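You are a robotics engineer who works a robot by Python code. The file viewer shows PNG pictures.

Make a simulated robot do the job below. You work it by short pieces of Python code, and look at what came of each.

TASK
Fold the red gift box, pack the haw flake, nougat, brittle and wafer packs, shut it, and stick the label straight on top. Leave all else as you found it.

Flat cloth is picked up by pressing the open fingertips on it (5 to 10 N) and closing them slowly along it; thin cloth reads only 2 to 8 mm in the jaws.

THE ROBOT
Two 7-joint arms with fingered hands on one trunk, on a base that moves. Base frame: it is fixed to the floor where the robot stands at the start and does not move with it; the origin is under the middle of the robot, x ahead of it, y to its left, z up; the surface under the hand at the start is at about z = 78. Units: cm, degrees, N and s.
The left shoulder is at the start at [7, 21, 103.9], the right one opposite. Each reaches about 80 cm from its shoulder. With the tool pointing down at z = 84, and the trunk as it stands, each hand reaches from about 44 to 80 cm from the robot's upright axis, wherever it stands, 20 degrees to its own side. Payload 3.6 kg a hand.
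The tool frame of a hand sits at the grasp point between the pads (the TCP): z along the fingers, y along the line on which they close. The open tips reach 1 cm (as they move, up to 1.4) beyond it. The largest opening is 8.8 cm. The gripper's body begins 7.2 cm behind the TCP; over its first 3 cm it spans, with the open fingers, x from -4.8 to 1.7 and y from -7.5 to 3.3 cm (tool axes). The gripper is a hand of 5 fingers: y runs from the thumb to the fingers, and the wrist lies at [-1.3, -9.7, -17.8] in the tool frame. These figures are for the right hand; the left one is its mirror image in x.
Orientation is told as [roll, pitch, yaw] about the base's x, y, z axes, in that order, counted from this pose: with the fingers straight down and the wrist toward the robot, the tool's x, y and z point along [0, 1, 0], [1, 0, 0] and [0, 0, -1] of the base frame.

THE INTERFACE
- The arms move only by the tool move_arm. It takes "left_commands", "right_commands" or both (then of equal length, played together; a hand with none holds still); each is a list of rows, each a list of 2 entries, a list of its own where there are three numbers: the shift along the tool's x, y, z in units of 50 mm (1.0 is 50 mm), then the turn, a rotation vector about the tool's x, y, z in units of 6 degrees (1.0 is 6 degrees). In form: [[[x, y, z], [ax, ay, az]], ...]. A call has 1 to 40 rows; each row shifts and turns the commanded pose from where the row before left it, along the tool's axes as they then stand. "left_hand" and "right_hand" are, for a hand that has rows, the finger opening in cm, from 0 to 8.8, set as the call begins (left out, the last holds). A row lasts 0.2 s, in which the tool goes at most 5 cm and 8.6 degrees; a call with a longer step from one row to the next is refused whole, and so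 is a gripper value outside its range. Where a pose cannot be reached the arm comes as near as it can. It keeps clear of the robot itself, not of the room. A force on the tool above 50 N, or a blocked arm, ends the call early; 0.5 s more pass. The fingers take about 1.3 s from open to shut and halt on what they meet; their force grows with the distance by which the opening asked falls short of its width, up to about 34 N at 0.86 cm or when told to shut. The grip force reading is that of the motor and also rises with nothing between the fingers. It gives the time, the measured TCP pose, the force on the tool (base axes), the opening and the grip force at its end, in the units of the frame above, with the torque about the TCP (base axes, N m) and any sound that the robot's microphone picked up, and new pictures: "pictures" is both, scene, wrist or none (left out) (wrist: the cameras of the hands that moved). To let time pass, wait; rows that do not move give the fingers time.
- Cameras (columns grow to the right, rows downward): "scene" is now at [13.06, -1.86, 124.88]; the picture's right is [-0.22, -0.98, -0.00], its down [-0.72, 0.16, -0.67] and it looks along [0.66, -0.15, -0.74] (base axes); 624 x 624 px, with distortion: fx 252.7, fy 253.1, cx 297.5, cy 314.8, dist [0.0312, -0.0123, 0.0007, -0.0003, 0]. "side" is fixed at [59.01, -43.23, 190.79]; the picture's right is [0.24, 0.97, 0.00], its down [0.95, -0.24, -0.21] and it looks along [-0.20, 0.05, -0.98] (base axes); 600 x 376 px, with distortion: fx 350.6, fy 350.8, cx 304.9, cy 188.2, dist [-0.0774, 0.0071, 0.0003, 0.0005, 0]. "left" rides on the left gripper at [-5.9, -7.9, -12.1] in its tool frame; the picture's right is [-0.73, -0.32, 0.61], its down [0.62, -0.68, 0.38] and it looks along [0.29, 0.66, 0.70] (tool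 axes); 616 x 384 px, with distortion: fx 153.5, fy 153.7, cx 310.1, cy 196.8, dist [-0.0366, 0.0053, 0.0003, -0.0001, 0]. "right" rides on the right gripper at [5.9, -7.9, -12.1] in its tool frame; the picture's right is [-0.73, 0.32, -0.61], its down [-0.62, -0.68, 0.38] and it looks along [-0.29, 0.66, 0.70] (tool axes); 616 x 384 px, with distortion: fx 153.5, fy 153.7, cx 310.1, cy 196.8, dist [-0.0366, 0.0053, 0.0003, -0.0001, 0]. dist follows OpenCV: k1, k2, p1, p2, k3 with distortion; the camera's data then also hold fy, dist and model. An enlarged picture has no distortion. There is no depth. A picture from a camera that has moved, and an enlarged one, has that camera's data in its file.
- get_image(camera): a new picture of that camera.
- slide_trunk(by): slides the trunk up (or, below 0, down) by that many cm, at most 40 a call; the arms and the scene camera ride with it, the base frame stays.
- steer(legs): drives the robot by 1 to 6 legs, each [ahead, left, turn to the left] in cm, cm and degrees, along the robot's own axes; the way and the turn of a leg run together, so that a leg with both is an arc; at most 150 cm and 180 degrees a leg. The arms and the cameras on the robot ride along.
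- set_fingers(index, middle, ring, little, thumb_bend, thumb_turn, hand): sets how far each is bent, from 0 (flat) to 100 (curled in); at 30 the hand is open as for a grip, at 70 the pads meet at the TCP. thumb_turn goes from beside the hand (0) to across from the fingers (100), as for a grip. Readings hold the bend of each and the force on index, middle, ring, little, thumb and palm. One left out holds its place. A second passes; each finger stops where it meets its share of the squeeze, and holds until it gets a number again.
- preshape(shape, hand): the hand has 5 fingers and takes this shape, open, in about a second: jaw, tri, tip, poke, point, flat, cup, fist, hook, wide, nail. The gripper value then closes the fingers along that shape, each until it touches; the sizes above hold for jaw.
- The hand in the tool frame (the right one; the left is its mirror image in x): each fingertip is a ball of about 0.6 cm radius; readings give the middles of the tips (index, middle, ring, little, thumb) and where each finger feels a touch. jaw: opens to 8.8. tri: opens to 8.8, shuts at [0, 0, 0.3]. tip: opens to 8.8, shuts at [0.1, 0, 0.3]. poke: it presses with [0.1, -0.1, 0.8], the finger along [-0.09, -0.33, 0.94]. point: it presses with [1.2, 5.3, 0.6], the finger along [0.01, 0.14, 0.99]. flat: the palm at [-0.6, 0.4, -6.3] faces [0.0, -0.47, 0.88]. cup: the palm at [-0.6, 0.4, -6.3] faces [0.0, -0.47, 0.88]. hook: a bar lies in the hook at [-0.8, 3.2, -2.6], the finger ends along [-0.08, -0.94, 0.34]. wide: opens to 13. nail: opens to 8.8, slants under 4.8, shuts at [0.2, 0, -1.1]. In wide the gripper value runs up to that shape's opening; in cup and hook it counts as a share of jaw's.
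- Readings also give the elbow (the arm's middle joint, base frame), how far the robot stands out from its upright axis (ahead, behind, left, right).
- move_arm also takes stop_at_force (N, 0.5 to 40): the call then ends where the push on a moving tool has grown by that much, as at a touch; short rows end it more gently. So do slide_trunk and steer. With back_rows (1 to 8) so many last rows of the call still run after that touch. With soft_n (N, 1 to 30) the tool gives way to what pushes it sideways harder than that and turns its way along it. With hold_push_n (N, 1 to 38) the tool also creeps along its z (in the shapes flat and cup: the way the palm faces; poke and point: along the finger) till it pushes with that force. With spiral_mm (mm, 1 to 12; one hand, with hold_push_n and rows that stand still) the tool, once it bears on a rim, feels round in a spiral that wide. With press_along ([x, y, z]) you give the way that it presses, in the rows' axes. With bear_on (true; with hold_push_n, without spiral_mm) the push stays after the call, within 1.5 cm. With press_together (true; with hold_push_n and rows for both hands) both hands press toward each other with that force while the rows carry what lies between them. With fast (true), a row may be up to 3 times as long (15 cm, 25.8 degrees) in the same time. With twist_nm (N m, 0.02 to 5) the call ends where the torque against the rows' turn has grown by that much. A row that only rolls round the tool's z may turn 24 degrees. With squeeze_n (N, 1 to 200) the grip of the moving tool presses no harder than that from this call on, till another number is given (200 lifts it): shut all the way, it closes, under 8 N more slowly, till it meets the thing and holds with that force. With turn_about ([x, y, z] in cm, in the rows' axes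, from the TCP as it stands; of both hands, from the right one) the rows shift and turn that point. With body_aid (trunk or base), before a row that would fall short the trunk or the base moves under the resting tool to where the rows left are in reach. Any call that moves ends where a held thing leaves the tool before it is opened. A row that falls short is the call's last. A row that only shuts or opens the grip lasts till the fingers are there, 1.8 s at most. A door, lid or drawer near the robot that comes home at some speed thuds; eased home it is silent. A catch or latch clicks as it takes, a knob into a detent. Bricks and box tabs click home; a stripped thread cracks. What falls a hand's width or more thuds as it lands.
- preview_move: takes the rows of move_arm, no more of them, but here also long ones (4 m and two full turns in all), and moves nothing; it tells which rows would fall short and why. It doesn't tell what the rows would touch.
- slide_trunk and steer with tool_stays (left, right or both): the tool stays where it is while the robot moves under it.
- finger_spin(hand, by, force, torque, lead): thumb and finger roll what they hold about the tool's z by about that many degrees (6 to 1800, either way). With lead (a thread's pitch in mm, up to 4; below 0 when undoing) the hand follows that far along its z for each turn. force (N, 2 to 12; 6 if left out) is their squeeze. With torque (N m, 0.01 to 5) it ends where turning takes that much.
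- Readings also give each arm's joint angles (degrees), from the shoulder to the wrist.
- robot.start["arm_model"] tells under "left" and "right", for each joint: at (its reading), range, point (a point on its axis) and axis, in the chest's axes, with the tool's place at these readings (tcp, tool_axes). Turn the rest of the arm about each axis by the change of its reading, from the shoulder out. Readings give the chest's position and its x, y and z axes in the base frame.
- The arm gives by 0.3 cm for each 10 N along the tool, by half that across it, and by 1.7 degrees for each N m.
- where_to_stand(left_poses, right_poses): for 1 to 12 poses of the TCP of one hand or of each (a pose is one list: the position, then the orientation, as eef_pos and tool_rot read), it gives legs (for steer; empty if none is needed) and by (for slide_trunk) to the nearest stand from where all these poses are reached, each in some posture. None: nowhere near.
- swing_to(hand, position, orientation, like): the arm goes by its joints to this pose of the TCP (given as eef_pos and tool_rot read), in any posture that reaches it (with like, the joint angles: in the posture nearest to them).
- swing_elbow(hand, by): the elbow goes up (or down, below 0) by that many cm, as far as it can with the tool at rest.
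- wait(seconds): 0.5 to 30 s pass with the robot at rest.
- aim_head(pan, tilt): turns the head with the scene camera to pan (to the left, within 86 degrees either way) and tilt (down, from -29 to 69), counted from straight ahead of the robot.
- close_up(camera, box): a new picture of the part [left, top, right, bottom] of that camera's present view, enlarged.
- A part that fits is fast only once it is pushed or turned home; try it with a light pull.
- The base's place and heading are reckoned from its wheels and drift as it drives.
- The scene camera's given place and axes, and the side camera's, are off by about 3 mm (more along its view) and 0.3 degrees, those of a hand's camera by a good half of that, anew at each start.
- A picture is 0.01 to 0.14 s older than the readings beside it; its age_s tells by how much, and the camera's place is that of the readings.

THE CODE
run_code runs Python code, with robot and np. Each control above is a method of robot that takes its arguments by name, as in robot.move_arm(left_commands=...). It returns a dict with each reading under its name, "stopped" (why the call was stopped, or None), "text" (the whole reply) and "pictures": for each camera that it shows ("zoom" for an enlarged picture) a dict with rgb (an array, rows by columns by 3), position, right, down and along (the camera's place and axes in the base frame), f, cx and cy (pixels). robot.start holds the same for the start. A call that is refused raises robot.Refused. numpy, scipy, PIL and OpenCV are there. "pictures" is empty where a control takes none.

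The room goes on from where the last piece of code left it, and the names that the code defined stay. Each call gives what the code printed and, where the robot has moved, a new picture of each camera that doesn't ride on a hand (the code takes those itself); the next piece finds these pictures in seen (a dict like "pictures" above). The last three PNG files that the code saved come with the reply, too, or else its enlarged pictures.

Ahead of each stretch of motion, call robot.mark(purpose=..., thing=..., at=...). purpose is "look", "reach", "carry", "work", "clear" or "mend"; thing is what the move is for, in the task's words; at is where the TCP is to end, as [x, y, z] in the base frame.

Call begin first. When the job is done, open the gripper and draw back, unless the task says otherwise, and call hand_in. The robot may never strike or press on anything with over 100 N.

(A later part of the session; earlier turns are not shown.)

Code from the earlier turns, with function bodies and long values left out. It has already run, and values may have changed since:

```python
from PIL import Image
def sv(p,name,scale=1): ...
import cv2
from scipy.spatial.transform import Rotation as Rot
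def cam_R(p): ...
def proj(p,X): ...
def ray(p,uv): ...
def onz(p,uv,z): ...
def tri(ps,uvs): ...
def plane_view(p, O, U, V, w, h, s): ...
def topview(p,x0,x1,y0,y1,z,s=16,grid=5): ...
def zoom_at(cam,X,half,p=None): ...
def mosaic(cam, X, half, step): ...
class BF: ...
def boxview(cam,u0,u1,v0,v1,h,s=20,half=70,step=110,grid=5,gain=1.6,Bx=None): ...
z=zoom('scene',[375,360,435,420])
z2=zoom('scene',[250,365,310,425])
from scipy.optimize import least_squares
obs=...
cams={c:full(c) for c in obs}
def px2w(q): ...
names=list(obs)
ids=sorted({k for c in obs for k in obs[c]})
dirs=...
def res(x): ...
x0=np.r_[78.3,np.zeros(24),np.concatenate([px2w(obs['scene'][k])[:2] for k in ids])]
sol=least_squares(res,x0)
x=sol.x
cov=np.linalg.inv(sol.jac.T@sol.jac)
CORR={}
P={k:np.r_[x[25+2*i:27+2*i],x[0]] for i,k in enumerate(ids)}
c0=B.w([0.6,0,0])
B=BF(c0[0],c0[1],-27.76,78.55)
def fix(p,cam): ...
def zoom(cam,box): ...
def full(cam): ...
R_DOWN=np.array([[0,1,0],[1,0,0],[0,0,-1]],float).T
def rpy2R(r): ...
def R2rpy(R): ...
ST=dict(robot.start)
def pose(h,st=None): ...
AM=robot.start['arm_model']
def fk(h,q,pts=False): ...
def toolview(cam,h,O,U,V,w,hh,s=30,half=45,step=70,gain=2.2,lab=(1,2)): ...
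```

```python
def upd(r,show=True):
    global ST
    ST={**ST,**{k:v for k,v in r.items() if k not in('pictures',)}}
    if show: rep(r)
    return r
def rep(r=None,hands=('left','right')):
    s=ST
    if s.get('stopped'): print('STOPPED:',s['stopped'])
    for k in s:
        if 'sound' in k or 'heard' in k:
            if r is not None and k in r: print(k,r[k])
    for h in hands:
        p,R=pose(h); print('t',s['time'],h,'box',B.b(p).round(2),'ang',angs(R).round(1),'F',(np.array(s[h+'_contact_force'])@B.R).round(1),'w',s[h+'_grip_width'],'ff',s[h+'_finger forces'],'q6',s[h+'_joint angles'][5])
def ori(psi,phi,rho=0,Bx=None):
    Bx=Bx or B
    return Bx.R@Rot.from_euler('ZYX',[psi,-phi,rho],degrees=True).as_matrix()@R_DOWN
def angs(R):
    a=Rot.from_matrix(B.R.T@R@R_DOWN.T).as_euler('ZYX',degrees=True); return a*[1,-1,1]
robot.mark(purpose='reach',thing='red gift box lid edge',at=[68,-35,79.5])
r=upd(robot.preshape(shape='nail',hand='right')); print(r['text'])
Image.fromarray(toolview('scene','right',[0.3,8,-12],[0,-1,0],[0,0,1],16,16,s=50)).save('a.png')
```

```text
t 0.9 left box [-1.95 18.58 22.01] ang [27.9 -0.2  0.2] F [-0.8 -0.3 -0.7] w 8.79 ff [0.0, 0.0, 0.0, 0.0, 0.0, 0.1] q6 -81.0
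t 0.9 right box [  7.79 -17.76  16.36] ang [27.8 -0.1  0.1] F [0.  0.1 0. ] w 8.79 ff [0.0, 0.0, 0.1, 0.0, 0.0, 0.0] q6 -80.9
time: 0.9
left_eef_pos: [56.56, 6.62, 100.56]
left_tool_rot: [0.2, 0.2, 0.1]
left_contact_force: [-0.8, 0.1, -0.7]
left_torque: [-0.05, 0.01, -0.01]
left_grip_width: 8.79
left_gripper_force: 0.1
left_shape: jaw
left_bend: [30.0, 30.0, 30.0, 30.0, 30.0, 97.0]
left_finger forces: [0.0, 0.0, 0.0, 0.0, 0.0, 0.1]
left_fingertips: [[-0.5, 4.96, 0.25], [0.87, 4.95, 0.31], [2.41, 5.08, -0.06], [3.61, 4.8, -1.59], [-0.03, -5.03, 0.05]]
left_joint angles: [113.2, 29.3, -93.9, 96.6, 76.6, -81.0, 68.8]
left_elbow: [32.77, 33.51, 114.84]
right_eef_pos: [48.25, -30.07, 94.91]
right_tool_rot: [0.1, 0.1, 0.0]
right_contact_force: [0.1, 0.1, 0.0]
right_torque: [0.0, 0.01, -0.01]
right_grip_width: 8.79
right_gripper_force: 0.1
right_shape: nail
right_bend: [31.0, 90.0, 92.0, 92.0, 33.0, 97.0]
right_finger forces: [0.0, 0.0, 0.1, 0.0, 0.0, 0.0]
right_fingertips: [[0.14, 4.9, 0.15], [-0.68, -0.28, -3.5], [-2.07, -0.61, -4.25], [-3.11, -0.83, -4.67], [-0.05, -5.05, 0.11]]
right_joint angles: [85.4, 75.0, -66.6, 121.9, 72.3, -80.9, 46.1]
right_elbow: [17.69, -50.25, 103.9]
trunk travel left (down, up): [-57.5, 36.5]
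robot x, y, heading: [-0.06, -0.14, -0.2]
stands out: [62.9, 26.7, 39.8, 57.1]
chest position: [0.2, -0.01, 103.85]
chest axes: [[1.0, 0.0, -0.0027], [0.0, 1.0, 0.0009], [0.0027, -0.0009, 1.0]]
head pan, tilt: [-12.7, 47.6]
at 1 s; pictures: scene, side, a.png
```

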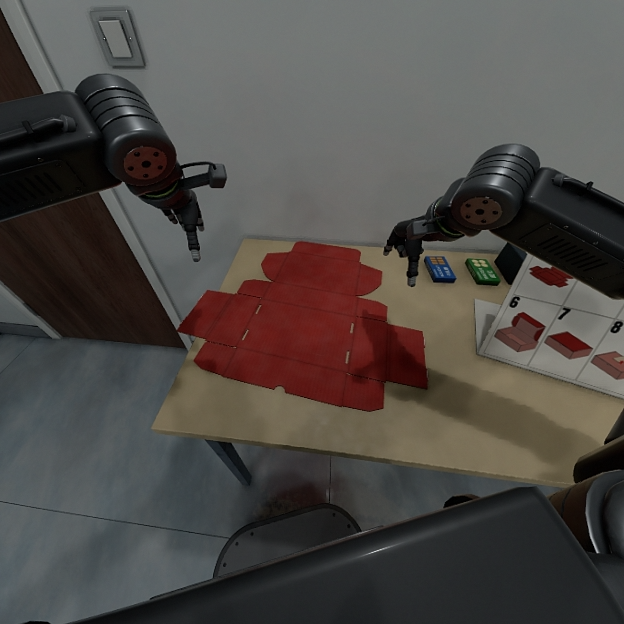

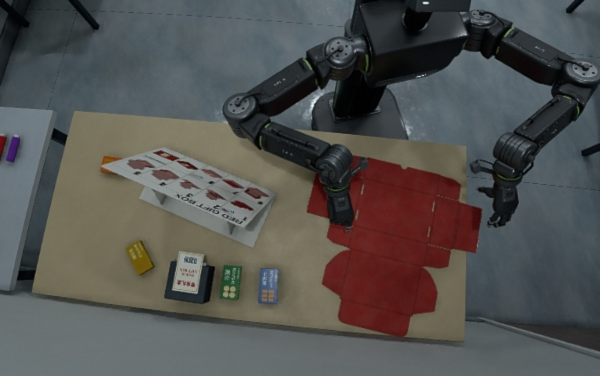

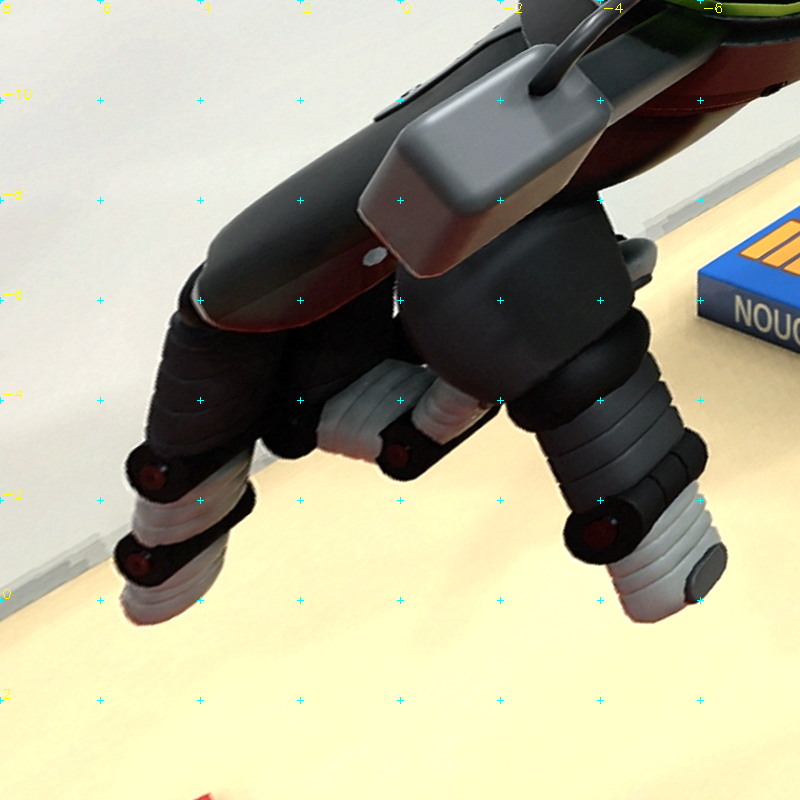

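```python
from scipy.spatial.transform import Slerp
from scipy.interpolate import PchipInterpolator
def rv(R): return Rot.from_matrix(R).as_rotvec(degrees=True)
def dense(keys,smooth=True,n=400):
    # keys: list of (p,R); returns dense positions and rotations
    P=np.array([k[0] for k in keys],float); Rs=[k[1] for k in keys]
    d=np.array([max(np.linalg.norm(P[i+1]-P[i]),np.linalg.norm(rv(Rs[i].T@Rs[i+1]))/2.0,1e-3) for i in range(len(P)-1)])
    s=np.r_[0,np.cumsum(d)]; t=np.linspace(0,s[-1],n)
    Q=np.array([Rot.from_matrix(R).as_quat() for R in Rs])
    for i in range(1,len(Q)):
        if Q[i]@Q[i-1]<0: Q[i]=-Q[i]
    Y=np.c_[P,Q]
    Z=PchipInterpolator(s,Y)(t) if smooth and len(keys)>2 else np.array([np.interp(t,s,Y[:,j]) for j in range(7)]).T
    return Z[:,:3],Rot.from_quat(Z[:,3:])
def plen(D,step,ang):
    P,Q=D; c=np.maximum(np.linalg.norm(np.diff(P,axis=0),axis=1)/step,np.degrees((Q[:-1].inv()*Q[1:]).magnitude())/ang)
    return np.r_[0,np.cumsum(c+1e-9)]
def sample(D,step,ang,n=None,ease=True):
    P,Q=D; s=plen(D,step,ang); n0=int(np.ceil(s[-1]-1e-4))+(1 if ease and s[-1]>2 else 0); n=max(n or 0,n0,1)
    w=np.ones(n)
    if ease and n>3: w[0]=w[-1]=0.5
    t=np.cumsum(w)/w.sum()*s[-1]; t=np.minimum(t,s[-1])
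    Pn=np.array([np.interp(t,s,P[:,j]) for j in range(3)]).T; Rn=Slerp(s,Q)(t).as_matrix()
    return list(zip(Pn,Rn))
def torows(start,poses):
    p,R=start; out=[]
    for q,S in poses:
        out.append([list(map(float,R.T@(q-p)/5.0)),list(map(float,rv(R.T@S)/6.0))]); p,R=q,S
    return out
def mk(left=None,right=None,step=3.5,ang=7,smooth=True,hold=0,n=None,start=None):
    D={};S={}
    for h,k in(('left',left),('right',right)):
        if k is not None:
            S[h]=(start or {}).get(h) or pose(h); D[h]=dense([S[h]]+list(k),smooth)
    n=max([len(sample(D[h],step,ang)) for h in D]+[n or 0])
    return {h+'_commands':torows(S[h],sample(D[h],step,ang,n))+[[[0,0,0],[0,0,0]]]*hold for h in D}
def pv(**k):
    r=robot.preview_move(**mk(**k)); print(r['text']); return r
def go(left=None,right=None,step=3.5,ang=7,smooth=True,hold=0,n=None,show=True,start=None,**kw):
    c=mk(left,right,step,ang,smooth,hold,n,start)
    r=robot.move_arm(**c,**kw); upd(r,False)
    if show: rep(r,[h for h,k in(('left',left),('right',right)) if k is not None])
    return r
def at(pt,psi,phi,rho=0,tip=(0,0,0)):
    # pose that puts the tool point tip at the box point pt
    R=ori(psi,phi,rho); return (B.w(pt)-R@np.array(tip,float),R)
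def tipw(h,i):
    p,R=pose(h); return p+R@np.array(ST[h+'_fingertips'][i])
def ik(h,p,R,chest,q0=None,seeds=6,rng=np.random.default_rng(0)):
    # chest=(pos,Rmat)
    pc=chest[1].T@(p-chest[0]);Rc=chest[1].T@R; lo,hi=np.array(AM[h]['range']).T; mid=(lo+hi)/2;hw=(hi-lo)/2
    def f(q):
        a,Ra,Ps,As=fk(h,q,True); return np.r_[a-pc,rv(Ra.T@Rc)/3,0.15*((q-mid)/hw)**5,0.002*max(0,Ps[3][2]+5)]
    best=None
    S=[np.array(q0 if q0 is not None else AM[h]['at'],float)]+[mid+hw*rng.uniform(-.6,.6,7) for _ in range(seeds-1)]
    for s0 in S:
        s=least_squares(f,np.clip(s0,lo+.1,hi-.1),bounds=(lo,hi),max_nfev=60)
        if best is None or s.cost<best.cost-1e-4: best=s
        if best.cost<0.004: break
    e=np.linalg.norm(best.fun[:6]); return best.x,e,np.min(np.minimum(best.x-lo,hi-best.x))
def chest_now(dz=0): return (np.array(ST['chest position'])+[0,0,dz],np.array(ST['chest axes']).T)
def chk(h,poses,chest,lab=None):
    q=None
    for i,(p,R) in enumerate(poses):
        q,e,m=ik(h,p,R,chest,q,seeds=2); el=chest[1]@fk(h,q,True)[2][3]+chest[0]
        print(lab[i] if lab else i,'err %.2f margin %.0f'%(e,m),q.round(0),'elbow',el.round(0))
Image.fromarray(boxview('side',22,42,-24,-4,0.0,s=40,half=50,step=80,grid=2)).save('a.png')
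TI=(0.2,2.4,-0.3)
def lidarc(th,r=20.8,v=-12.8,off=0.8): 
    t=np.radians(th); return [8.05+r*np.cos(t)+off*np.sin(t),v,r*np.sin(t)-off*np.cos(t)]
ths=[5,30,60,90,110,130]
for dz in (0,12):
    print('dz',dz)
    chk('right',[at([31.2,-12.8,0.4],0,-10,10,TI)]+[at(lidarc(t),ps,ph,10,TI) for t,ps,ph in zip(ths,[0,0,0,10,20,25],[-10,-10,0,5,10,10])],chest_now(dz))
    chk('left',[at([-5,7,0.6],-45,-3,0,(0,5,.3))],chest_now(dz))
```

```text
dz 0
0 err 0.00 margin 25 [ 85.  40. -94.  49.  80. -56.  46.] elbow [ 32. -38. 102.]
1 err 0.00 margin 24 [ 88.  45. -97.  61.  78. -57.  54.] elbow [ 31. -41. 102.]
2 err 0.00 margin 19 [ 104.   48. -108.   71.   85.  -62.   58.] elbow [ 29. -42. 108.]
3 err 0.00 margin 14 [ 123.   57. -117.  100.   75.  -67.   77.] elbow [ 23. -45. 113.]
4 err 0.00 margin 10 [ 136.   67. -120.  125.   73.  -71.   80.] elbow [ 18. -48. 113.]
5 err 0.00 margin 2 [ 134.   77. -113.  142.   68.  -72.   80.] elbow [ 15. -50. 110.]
6 err 3.77 margin 0 [ 122.   77. -103.  144. -105.   72. -105.] elbow [ 15. -50. 108.]
0 err 0.00 margin 30 [ 83.  37. -93. 107.  85. -51.  -4.] elbow [ 33.  37. 101.]
dz 12
0 err 0.00 margin 27 [ 68.  29. -76.  29.  71. -47.  35.] elbow [ 33. -33. 106.]
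1 err 0.00 margin 33 [ 68.  38. -82.  48.  68. -48.  49.] elbow [ 31. -38. 107.]
2 err 0.00 margin 26 [ 83.  48. -95.  69.  71. -55.  60.] elbow [ 29. -42. 113.]
3 err 0.00 margin 19 [  99.   60. -106.  103.   57.  -62.   84.] elbow [ 24. -46. 118.]
4 err 0.00 margin 14 [ 107.   71. -110.  129.   50.  -67.   89.] elbow [ 19. -49. 118.]
5 err 0.44 margin 0 [ 90.  79. -98. 144.  40. -66.  87.] elbow [ 16. -51. 116.]
6 err 4.26 margin 0 [ 69.  80. -83. 144.  41. -60.  79.] elbow [ 15. -51. 113.]
0 err 0.00 margin 34 [ 63.  34. -87.  98.  72. -47. -11.] elbow [ 31.  36. 104.]
at 1 s; pictures: a.png
```

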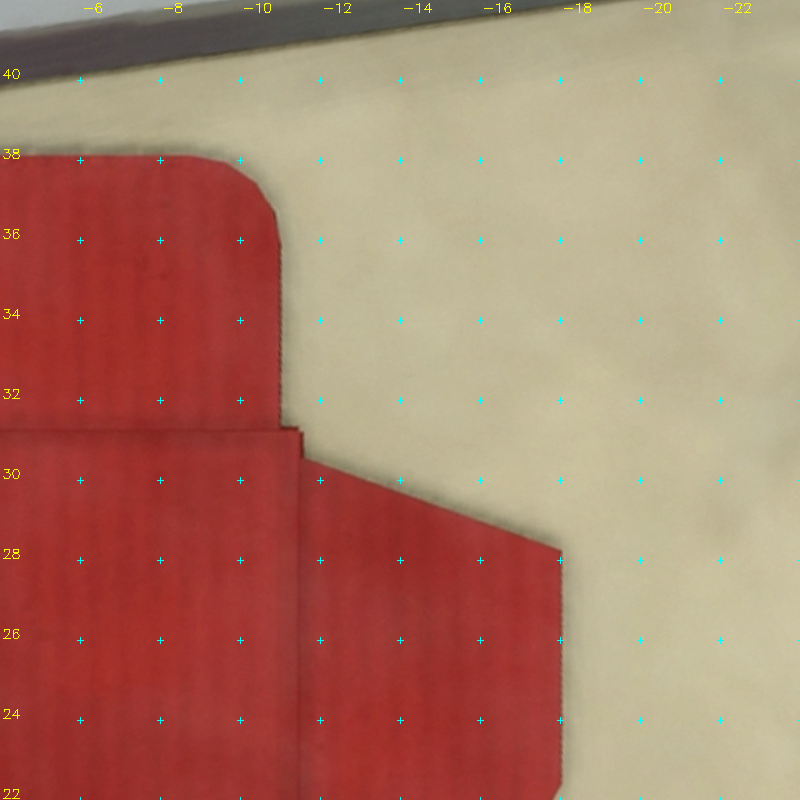

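```python
import itertools
for dz in (0,10,20):
  for th in (110,130):
    out=[]
    for ps,ph,ro in itertools.product((-20,0,20,45),(-25,-10,5),(10,25)):
        p,R=at(lidarc(th),ps,ph,ro,TI); q,e,m=ik('right',p,R,chest_now(dz),[120,70,-110,130,70,-70,80],seeds=1)
        out.append((round(m-10*e,1),ps,ph,ro))
    print(dz,th,sorted(out)[::-1][:7])
```

```text
0 110 [(np.float64(18.5), 45, 5, 25), (np.float64(13.5), 45, 5, 10), (np.float64(13.3), 45, -10, 25), (np.float64(12.3), 20, -10, 25), (np.float64(10.1), 45, -10, 10), (np.float64(8.1), 20, -25, 25), (np.float64(8.1), 0, -10, 25)]
0 130 [(np.float64(11.2), 45, -10, 25), (np.float64(9.1), 20, -25, 25), (np.float64(8.8), 45, -25, 25), (np.float64(8.0), 45, -10, 10), (np.float64(7.1), 45, -25, 10), (np.float64(6.5), 20, -25, 10), (np.float64(5.9), 0, -25, 25)]
10 110 [(np.float64(23.0), 45, -10, 25), (np.float64(17.4), 45, -10, 10), (np.float64(16.0), 45, 5, 25), (np.float64(15.5), 20, -25, 25), (np.float64(14.0), 0, -25, 25), (np.float64(13.7), 45, -25, 25), (np.float64(11.5), 45, -25, 10)]
10 130 [(np.float64(16.8), 45, -25, 25), (np.float64(12.9), 45, -25, 10), (np.float64(9.2), 20, -25, 10), (np.float64(8.8), 45, -10, 25), (np.float64(7.9), 20, -25, 25), (np.float64(6.6), 0, -25, 10), (np.float64(5.7), -20, -25, 10)]
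20 110 [(np.float64(25.3), 45, -10, 25), (np.float64(23.4), 20, -25, 25), (np.float64(21.7), 45, -25, 25), (np.float64(20.4), 45, 5, 25), (np.float64(19.3), 45, -10, 10), (np.float64(17.7), 45, -25, 10), (np.float64(16.7), 0, -25, 25)]
20 130 [(np.float64(20.7), 45, -25, 25), (np.float64(16.6), 45, -25, 10), (np.float64(13.9), 45, -10, 25), (np.float64(11.8), 20, -25, 10), (np.float64(11.7), 20, -25, 25), (np.float64(10.7), 45, 5, 25), (np.float64(9.3), 0, -25, 10)]
at 1 s; pictures: none, as the robot has not moved
```

```python
LH=at([-5,7,0.6+2],-45,-3,0,(0,5,.3)); RS=at([31.6,-12.9,0.4+2],0,-10,10,TI)
pv(left=[LH],right=[RS])
robot.mark(purpose='reach',thing='red gift box: floor (left) and lid edge (right)',at=list(map(float,RS[0])))
r=go(left=[LH],right=[RS],right_hand=3.0,left_hand=8.8,hold=1)
print(ST['right_fingertips'],ST['right_bend']); print(B.b(LH[0]),B.b(RS[0]))
a=toolview('scene','right',[0.3,8,-10],[0,-1,0],[0,0,1],14,14,s=50,half=30,step=45)
b=toolview('right','right',[0.3,8,-10],[0,-1,0],[0,0,1],14,14,s=50,half=60,step=90)
Image.fromarray(np.hstack([a,b])).save('a.png')
```

```text
every row is in reach
left fingertips at the last pose, as now bent (base frame): [[47.8, -2.4, 81.2], [49.2, -2.0, 81.1], [50.5, -1.6, 81.4], [51.7, -1.1, 83.1], [45.4, 7.2, 81.8]]
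right fingertips at the last pose, as now bent (base frame): [[73.6, -37.9, 80.3], [68.9, -37.1, 84.6], [67.9, -38.3, 85.2], [67.4, -39.2, 85.5], [64.9, -33.5, 82.1]]
t 4.8 left box [-8.65 10.32  3.04] ang [-44.8  -2.7   0.3] F [0.6 1.1 0.5] w 8.79 ff [0.1, 0.0, 0.1, 0.0, 0.0, 0.1] q6 -46.3
t 4.8 right box [ 29.09 -13.08   2.71] ang [ 0.2 -9.9 10.1] F [1.2 0.2 1. ] w 3.0 ff [0.0, 0.1, 0.1, 0.0, 0.0, 0.0] q6 -64.9
[[0.04, 2.14, -1.01], [-0.65, -0.37, -3.98], [-2.12, -0.64, -4.59], [-2.95, -0.73, -5.2], [0.14, -2.16, -1.13]] [66.0, 93.0, 95.0, 96.0, 49.0, 100.0]
[-8.51958645 10.51958645  3.16126864] [ 29.17912763 -13.0448671    2.49159972]
at 5 s; pictures: scene, side, a.png
```

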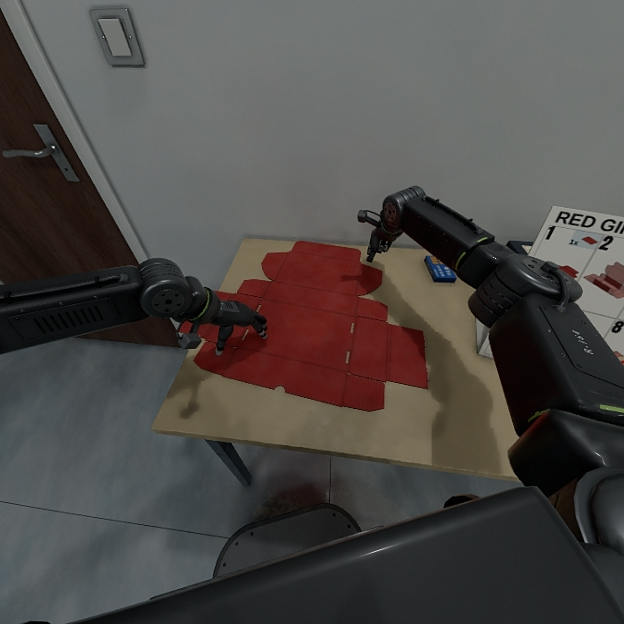

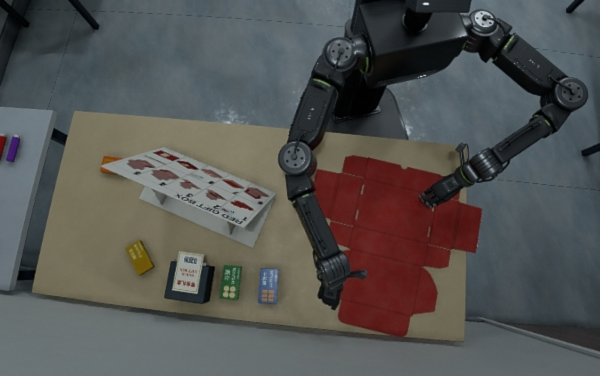

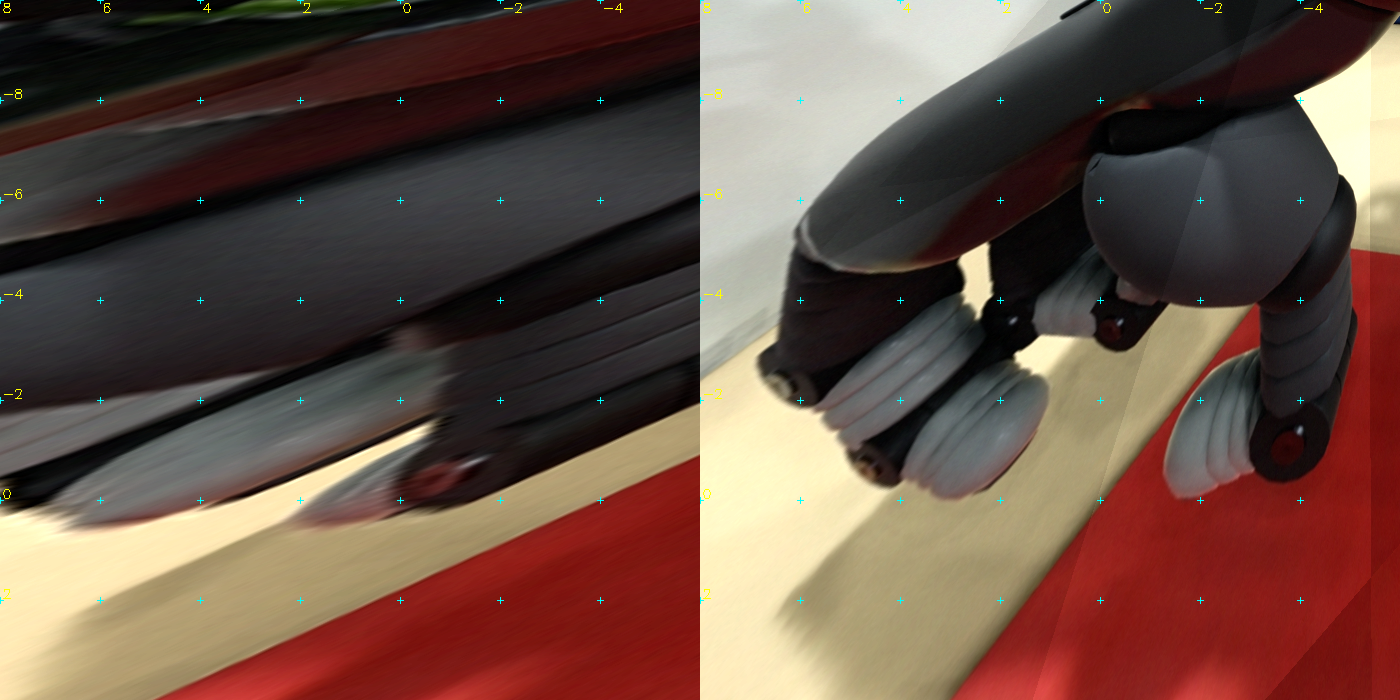

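```python
def gain(im,g=1.8): return np.clip(np.asarray(im,float)*g,0,255).astype(np.uint8)
def mark_pts(z,pts,col=(0,255,0)):
    im=gain(z['rgb']).copy()
    for q in proj(z,pts): cv2.drawMarker(im,(int(round(q[0])),int(round(q[1]))),col,cv2.MARKER_CROSS,10,1)
    return im
X=tipw('right',0); T=[tipw('right',0),tipw('right',4)]
a=mark_pts(zoom_at('scene',X,22),T); b=mark_pts(zoom_at('side',X,25),T); c=mark_pts(zoom_at('left',X,30),T); d=mark_pts(zoom_at('right',X,50),T)
def tile(ims,cols=2,w=700):
    ims=[np.array(Image.fromarray(i).resize((w,int(i.shape[0]*w/i.shape[1])),Image.LANCZOS)) for i in ims]
    rows=[]
    for k in range(0,len(ims),cols):
        rr=ims[k:k+cols]; h=max(i.shape[0] for i in rr)
        rr=[np.pad(i,((0,h-i.shape[0]),(0,0),(0,0))) for i in rr]+[np.zeros((h,w,3),np.uint8)]*(cols-len(rr))
        rows.append(np.hstack(rr))
    return Image.fromarray(np.vstack(rows))
tile([a,b,c,d]).save('a.png')
```

```text
at 5 s; pictures: a.png
```

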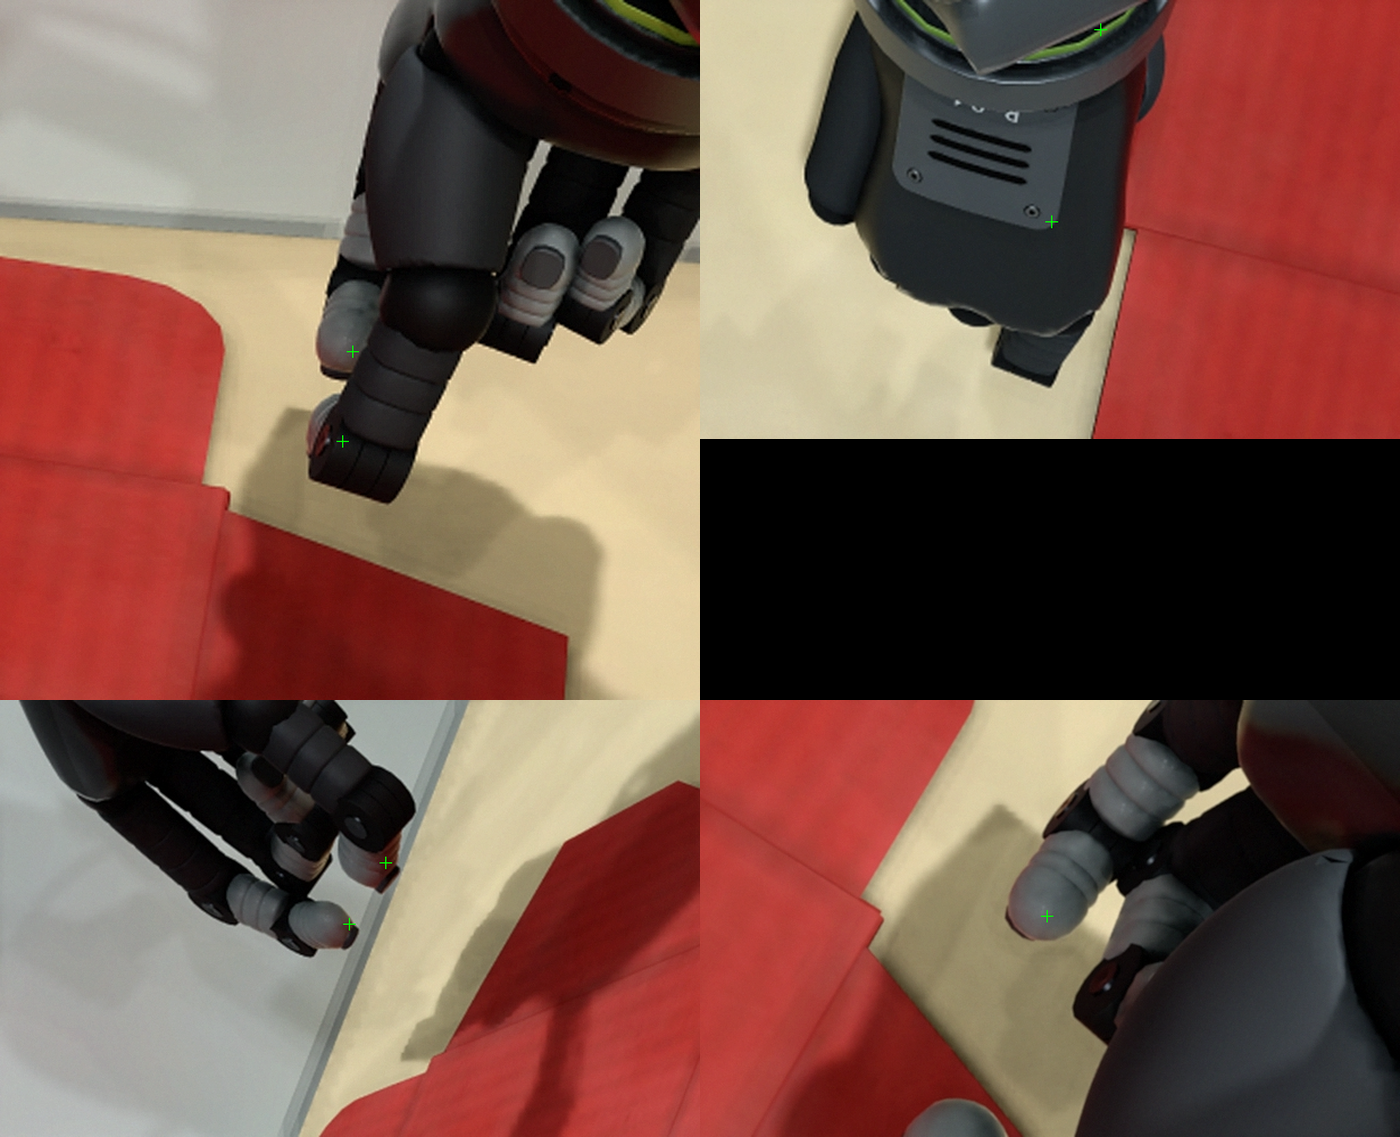

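```python
robot.mark(purpose='work',thing='hold the box floor down',at=list(map(float,at([-5,7,0.6],-45,-3,0,(0,5,.3))[0])))
r=go(left=[at([-5,7,0.9],-45,-3,0,(0,5,.3))],step=1,hold=6,hold_push_n=12,bear_on=True)
print(r['text'][:1500]); print([B.b(tipw('left',i)).round(2) for i in range(5)])
```

```text
t 7.0 left box [-8.54 10.61  0.82] ang [-45.   -1.7   0.2] F [-2.4  1.3 14.4] w 8.8 ff [0.0, 13.8, 0.0, 0.0, 0.1, 0.1] q6 -43.6
time: 7.0
left_eef_pos: [47.02, 2.64, 79.37]
left_tool_rot: [0.2, 1.7, -72.8]
left_contact_force: [-1.5, 2.3, 14.4]
left_mean force: [-1.14, 1.71, 12.31]
left_still pressing with: 12
left_torque: [-0.65, -0.3, 0.0]
left_grip_width: 8.8
left_gripper_force: 0.0
left_shape: jaw
left_bend: [30.0, 31.0, 30.0, 30.0, 30.0, 97.0]
left_finger forces: [0.0, 13.8, 0.0, 0.0, 0.1, 0.1]
left_fingertips: [[-0.5, 4.96, 0.25], [0.86, 4.97, 0.35], [2.41, 5.08, -0.06], [3.61, 4.8, -1.59], [-0.03, -5.03, 0.05]]
left_touch: [-, [0.88, 5.22, 1.03], -, -, -]
left_joint angles: [90.2, 37.9, -101.7, 108.0, 88.2, -43.6, -3.2]
left_elbow: [33.1, 37.47, 103.17]
right_eef_pos: [69.24, -35.88, 81.25]
right_tool_rot: [10.1, 9.8, -27.6]
right_contact_force: [-0.5, 0.3, 0.1]
right_mean force: [-0.02, 0.04, 0.13]
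right_torque: [-0.05, -0.01, 0.0]
right_grip_width: 3.0
right_gripper_force: 0.0
right_shape: nail
right_bend: [66.0, 93.0, 95.0, 96.0, 49.0, 100.0]
right_finger forces: [0.1, 0.0, 0.0, 0.0, 0.0, 0.0]
right_fingertips: [[0.04, 2.14, -1.01], [-0.65, -0.37, -3.98], [-2.12, -0.64, -4.59], [-2.95, -0.73, -5.2], [0.14, -2.16, -1.13]]
right_joint angles: [79.4, 40.0, -74.2, 50.9, 67.6, -64.8, 43.4]
right_elbow: [31.86, -38.76, 100.1]
left joints allow a turn about the tool's z of: [90.0, -160.0]
trunk travel left (down, up): [-57.5, 36.5]
robot x, y, heading: [-0.06, -0.14, -0.2]
stands out: [74.6, 26.7, 44.2, 45.5]
chest position: [0.15, -0.03, 103.79]
chest axes: [[1.0, 0.0, -0.0016], [0.0, 1.0, 0.0001],
[array([-5.39,  6.76,  0.42]), array([-4.43,  7.71,  0.33]), array([-3.24,  8.72,  0.74]), array([-2.56,  9.73,  2.28]), array([-12.11,  14.15,   0.92])]
at 7 s; pictures: scene, side
```

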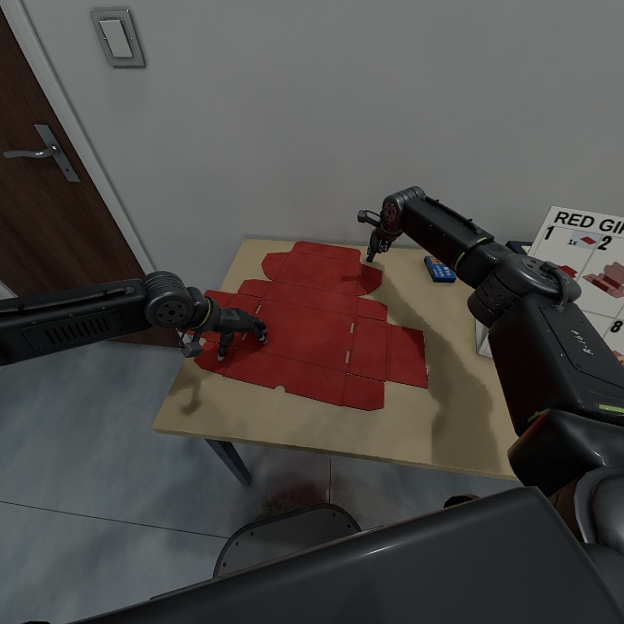

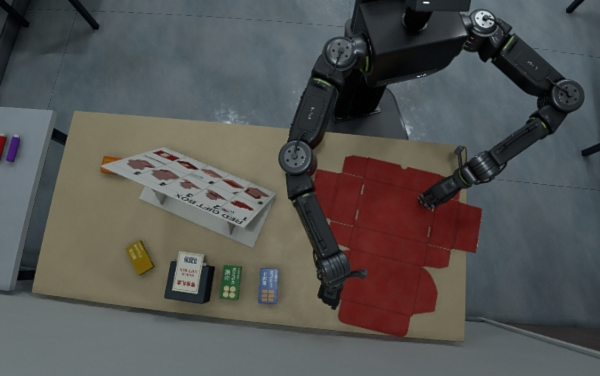

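```python
p,R=pose('left'); print(p+R@np.array(ST['left_touch'][1],float))
Bold=BF(49.1,-10.45,-27.6)
def res2(x): return np.r_[res(x),(x[0]-78.23)/0.03]
sol=least_squares(res2,x); x2=sol.x; print(sol.cost)
for j,c in enumerate(names): CORR[c]=(x2[1+6*j:4+6*j],x2[4+6*j:7+6*j]); print(c,x2[1+6*j:7+6*j].round(2))
P={k:np.r_[x2[25+2*i:27+2*i],x2[0]] for i,k in enumerate(ids)}
B.set(B.x,B.y,B.a,78.23)
for k in ids: print(k,B.b(P[k]).round(2))
```

```text
[49.39798232 -2.05397111 78.18867224]
6.47558258291129
scene [ 0.09 -0.26 -0.4  -0.19 -0.06 -0.  ]
right [-0.12  0.04  0.22  0.09  0.03  0.02]
left [ 0.08  0.05  0.34  0.06  0.04 -0.04]
side [-0.06 -0.11 -0.48 -0.12  0.11  0.07]
1 [2.849e+01 1.823e+01 1.000e-02]
2 [ 2.847e+01 -1.807e+01  1.000e-02]
3 [7.58e+00 2.83e+01 1.00e-02]
4 [ 7.560e+00 -2.816e+01  1.000e-02]
5 [-1.372e+01  2.006e+01  1.000e-02]
6 [-5.870e+00  1.208e+01  1.000e-02]
7 [-5.880e+00 -1.197e+01  1.000e-02]
8 [2.680e+00 1.207e+01 1.000e-02]
9 [ 2.660e+00 -1.196e+01  1.000e-02]
10 [1.386e+01 2.008e+01 1.000e-02]
11 [ 1.389e+01 -1.993e+01  1.000e-02]
12 [-1.550e+01 -1.233e+01  1.000e-02]
13 [-1.550e+01  1.243e+01  1.000e-02]
at 7 s; pictures: none, as the robot has not moved
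```

```python
np.set_printoptions(suppress=True,precision=2,linewidth=160)
c0=B.w([0,0.06,0]); B.set(c0[0],c0[1],B.a)
def tips(h): 
    p,R=pose(h); print(h,'tips',[list(B.b(tipw(h,i)).round(2)) for i in (0,4)] and np.array([B.b(tipw(h,i)) for i in range(5)]).round(2).tolist(), 'touch',ST.get(h+'_touch'),'meanF',(np.array(ST.get(h+'_mean force',[0,0,0]))@B.R).round(2))
def upd(r,show=True):
    global ST
    ST={k:v for k,v in r.items() if k not in('pictures',)}
    if show: rep(r)
    return r
tg=at([31.9,-12.75,1.2],-4,-5,5,(0.05,2.6,-0.9))
robot.mark(purpose='reach',thing='red gift box lid edge',at=list(map(float,tg[0])))
r=go(right=[tg],step=1,hold=6,hold_push_n=3,right_hand=4.0); tips('right'); print(ST['right_fingertips'],ST.get('left_still pressing with'))
def look(X,h,cams=('scene','side','left','right'),half=(22,25,30,50),name='a.png',pts=None):
    T=pts if pts is not None else [tipw(h,0),tipw(h,4)]
    tile([mark_pts(zoom_at(c,X,hf),T) for c,hf in zip(cams,half)]).save(name)
look(tipw('right',0),'right',cams=('left','right'),half=(25,50))
```

```text
t 9.6 right box [ 29.22 -12.37  -0.24] ang [-4.2 -4.8  5. ] F [-0.1  0.5  0.7] w 4.2 ff [0.6, 0.1, 0.0, 0.0, 0.1, 0.0] q6 -62.4
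right tips [[31.94, -12.54, 0.63], [29.1, -13.36, 3.69], [28.76, -14.86, 4.19], [28.65, -15.73, 4.73], [26.66, -12.19, 1.15]] touch [[0.32, 2.4, -0.4], None, None, None, None] meanF [-0.   -0.27  0.03]
[[0.13, 2.65, -1.09], [-0.65, -0.37, -3.98], [-2.12, -0.64, -4.59], [-2.95, -0.73, -5.2], [0.09, -2.67, -1.17]] 12
at 10 s; pictures: scene, side, a.png
```

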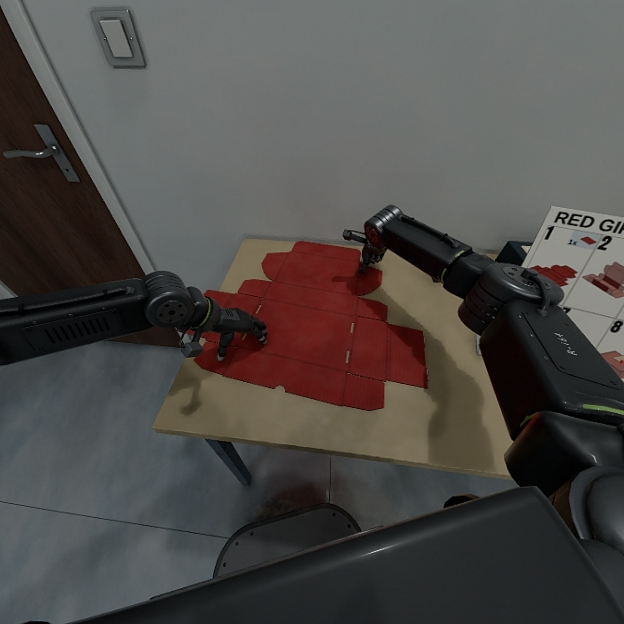

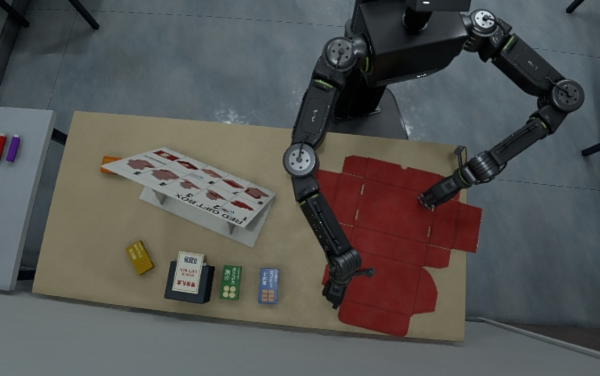

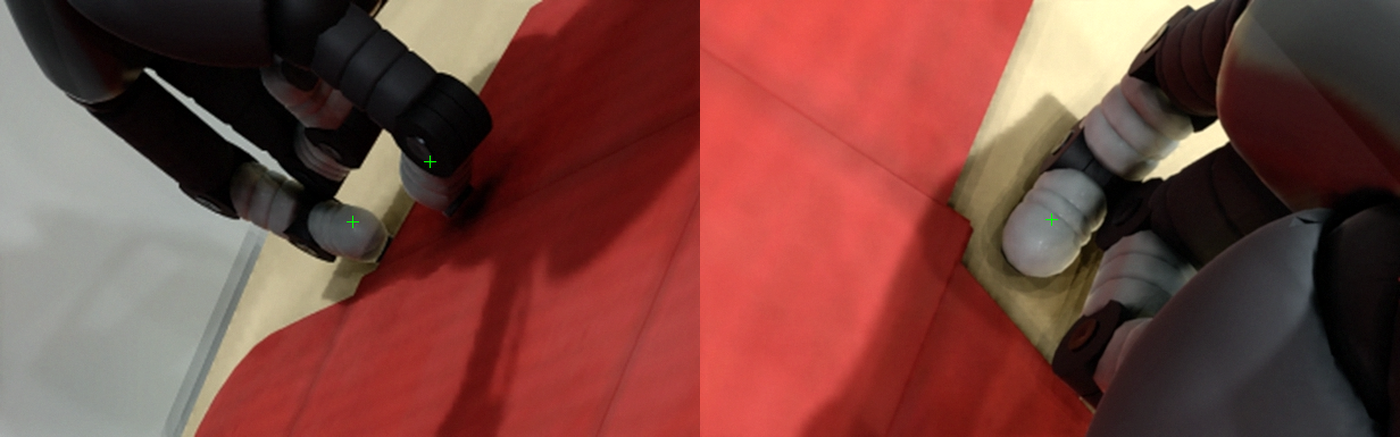

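```python
def shift(h,d,base=None):
    p,R=base or pose(h); return (p+B.R@np.array(d,float),R)
tg=shift('right',[-1.5,-0.2,0])
robot.mark(purpose='work',thing='nail under the lid edge',at=list(map(float,tg[0])))
r=go(right=[tg],step=0.25,hold=2,hold_push_n=2.5,stop_at_force=8); tips('right'); print(ST['right_fingertips'])
look(tipw('right',0),'right',cams=('left','right'),half=(25,50))
```

```text
t 12.3 right box [ 27.7  -12.69  -0.33] ang [-4.3 -4.6  5. ] F [ 7.9 -1.   3.9] w 4.37 ff [8.3, 0.1, 0.1, 0.0, 0.1, 0.1] q6 -64.0
right tips [[30.61, -13.02, 0.52], [27.57, -13.67, 3.6], [27.22, -15.17, 4.09], [27.11, -16.04, 4.64], [25.14, -12.5, 1.05]] touch [[0.12, 2.59, -0.57], None, None, None, None] meanF [ 5.87 -0.54  3.8 ]
[[-0.02, 2.85, -1.09], [-0.65, -0.37, -3.98], [-2.12, -0.64, -4.59], [-2.95, -0.73, -5.2], [0.09, -2.67, -1.17]]
at 12 s; pictures: scene, side, a.png
```

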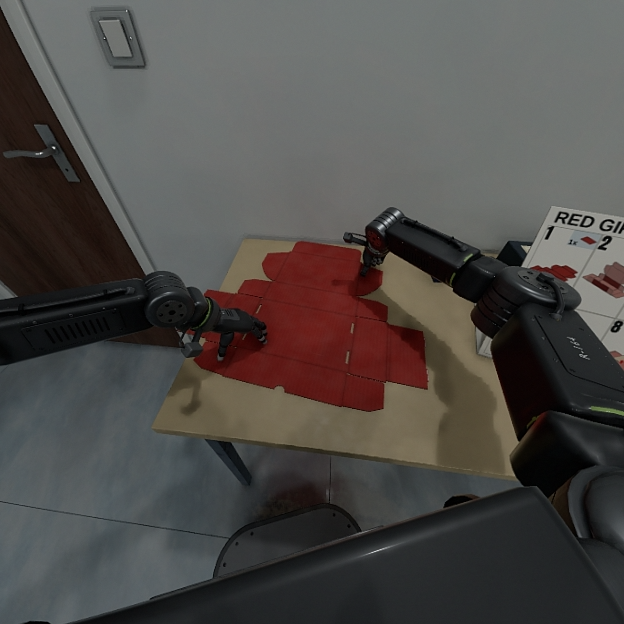

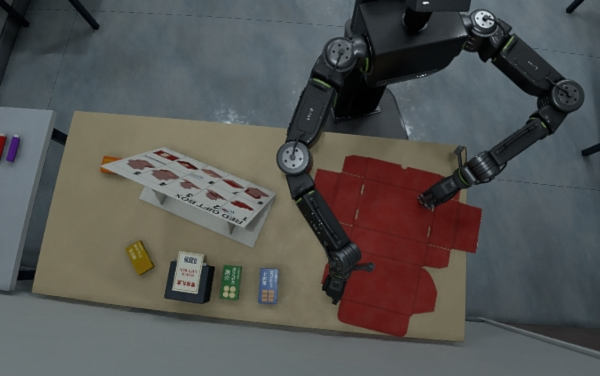

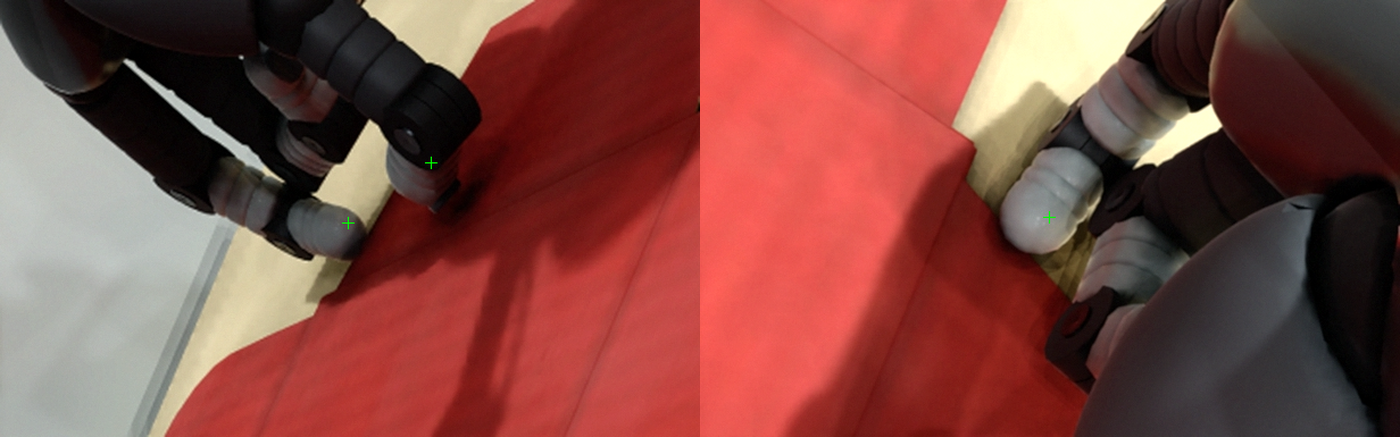

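```python
NT=np.array([0.1,2.45,-0.6])
def tp(h,t): 
    p,R=pose(h); return B.b(p+R@np.array(t,float))
n0=tp('right',NT); print(n0)
tg=at(n0+[-0.1,0,1.6],-4,-13,5,NT)
robot.mark(purpose='work',thing='fold up the back wall by the lid',at=list(map(float,tg[0])))
r=go(right=[tg],step=0.4,ang=2,hold=2); tips('right'); print(ST['right_fingertips'],tp('right',NT))
look(tipw('right',0),'right',cams=('left','right'),half=(45,70))
```

```text
[ 30.18 -12.83   0.08]
t 14.1 right box [ 27.67 -12.95   1.27] ang [ -4.  -13.2   4.8] F [ 8.3 -5.3  0.2] w 4.19 ff [9.6, 0.0, 0.0, 0.0, 0.0, 0.0] q6 -70.4
right tips [[30.49, -13.13, 1.75], [28.13, -13.97, 5.16], [27.87, -15.47, 5.7], [27.84, -16.35, 6.24], [25.34, -12.79, 3.02]] touch [[0.3, 2.37, -0.33], None, None, None, None] meanF [ 8.12 -5.08  0.1 ]
[[0.11, 2.64, -1.11], [-0.65, -0.37, -3.98], [-2.12, -0.64, -4.59], [-2.95, -0.73, -5.2], [0.09, -2.67, -1.17]] [ 30.19 -13.08   1.3 ]
at 14 s; pictures: scene, side, a.png
```

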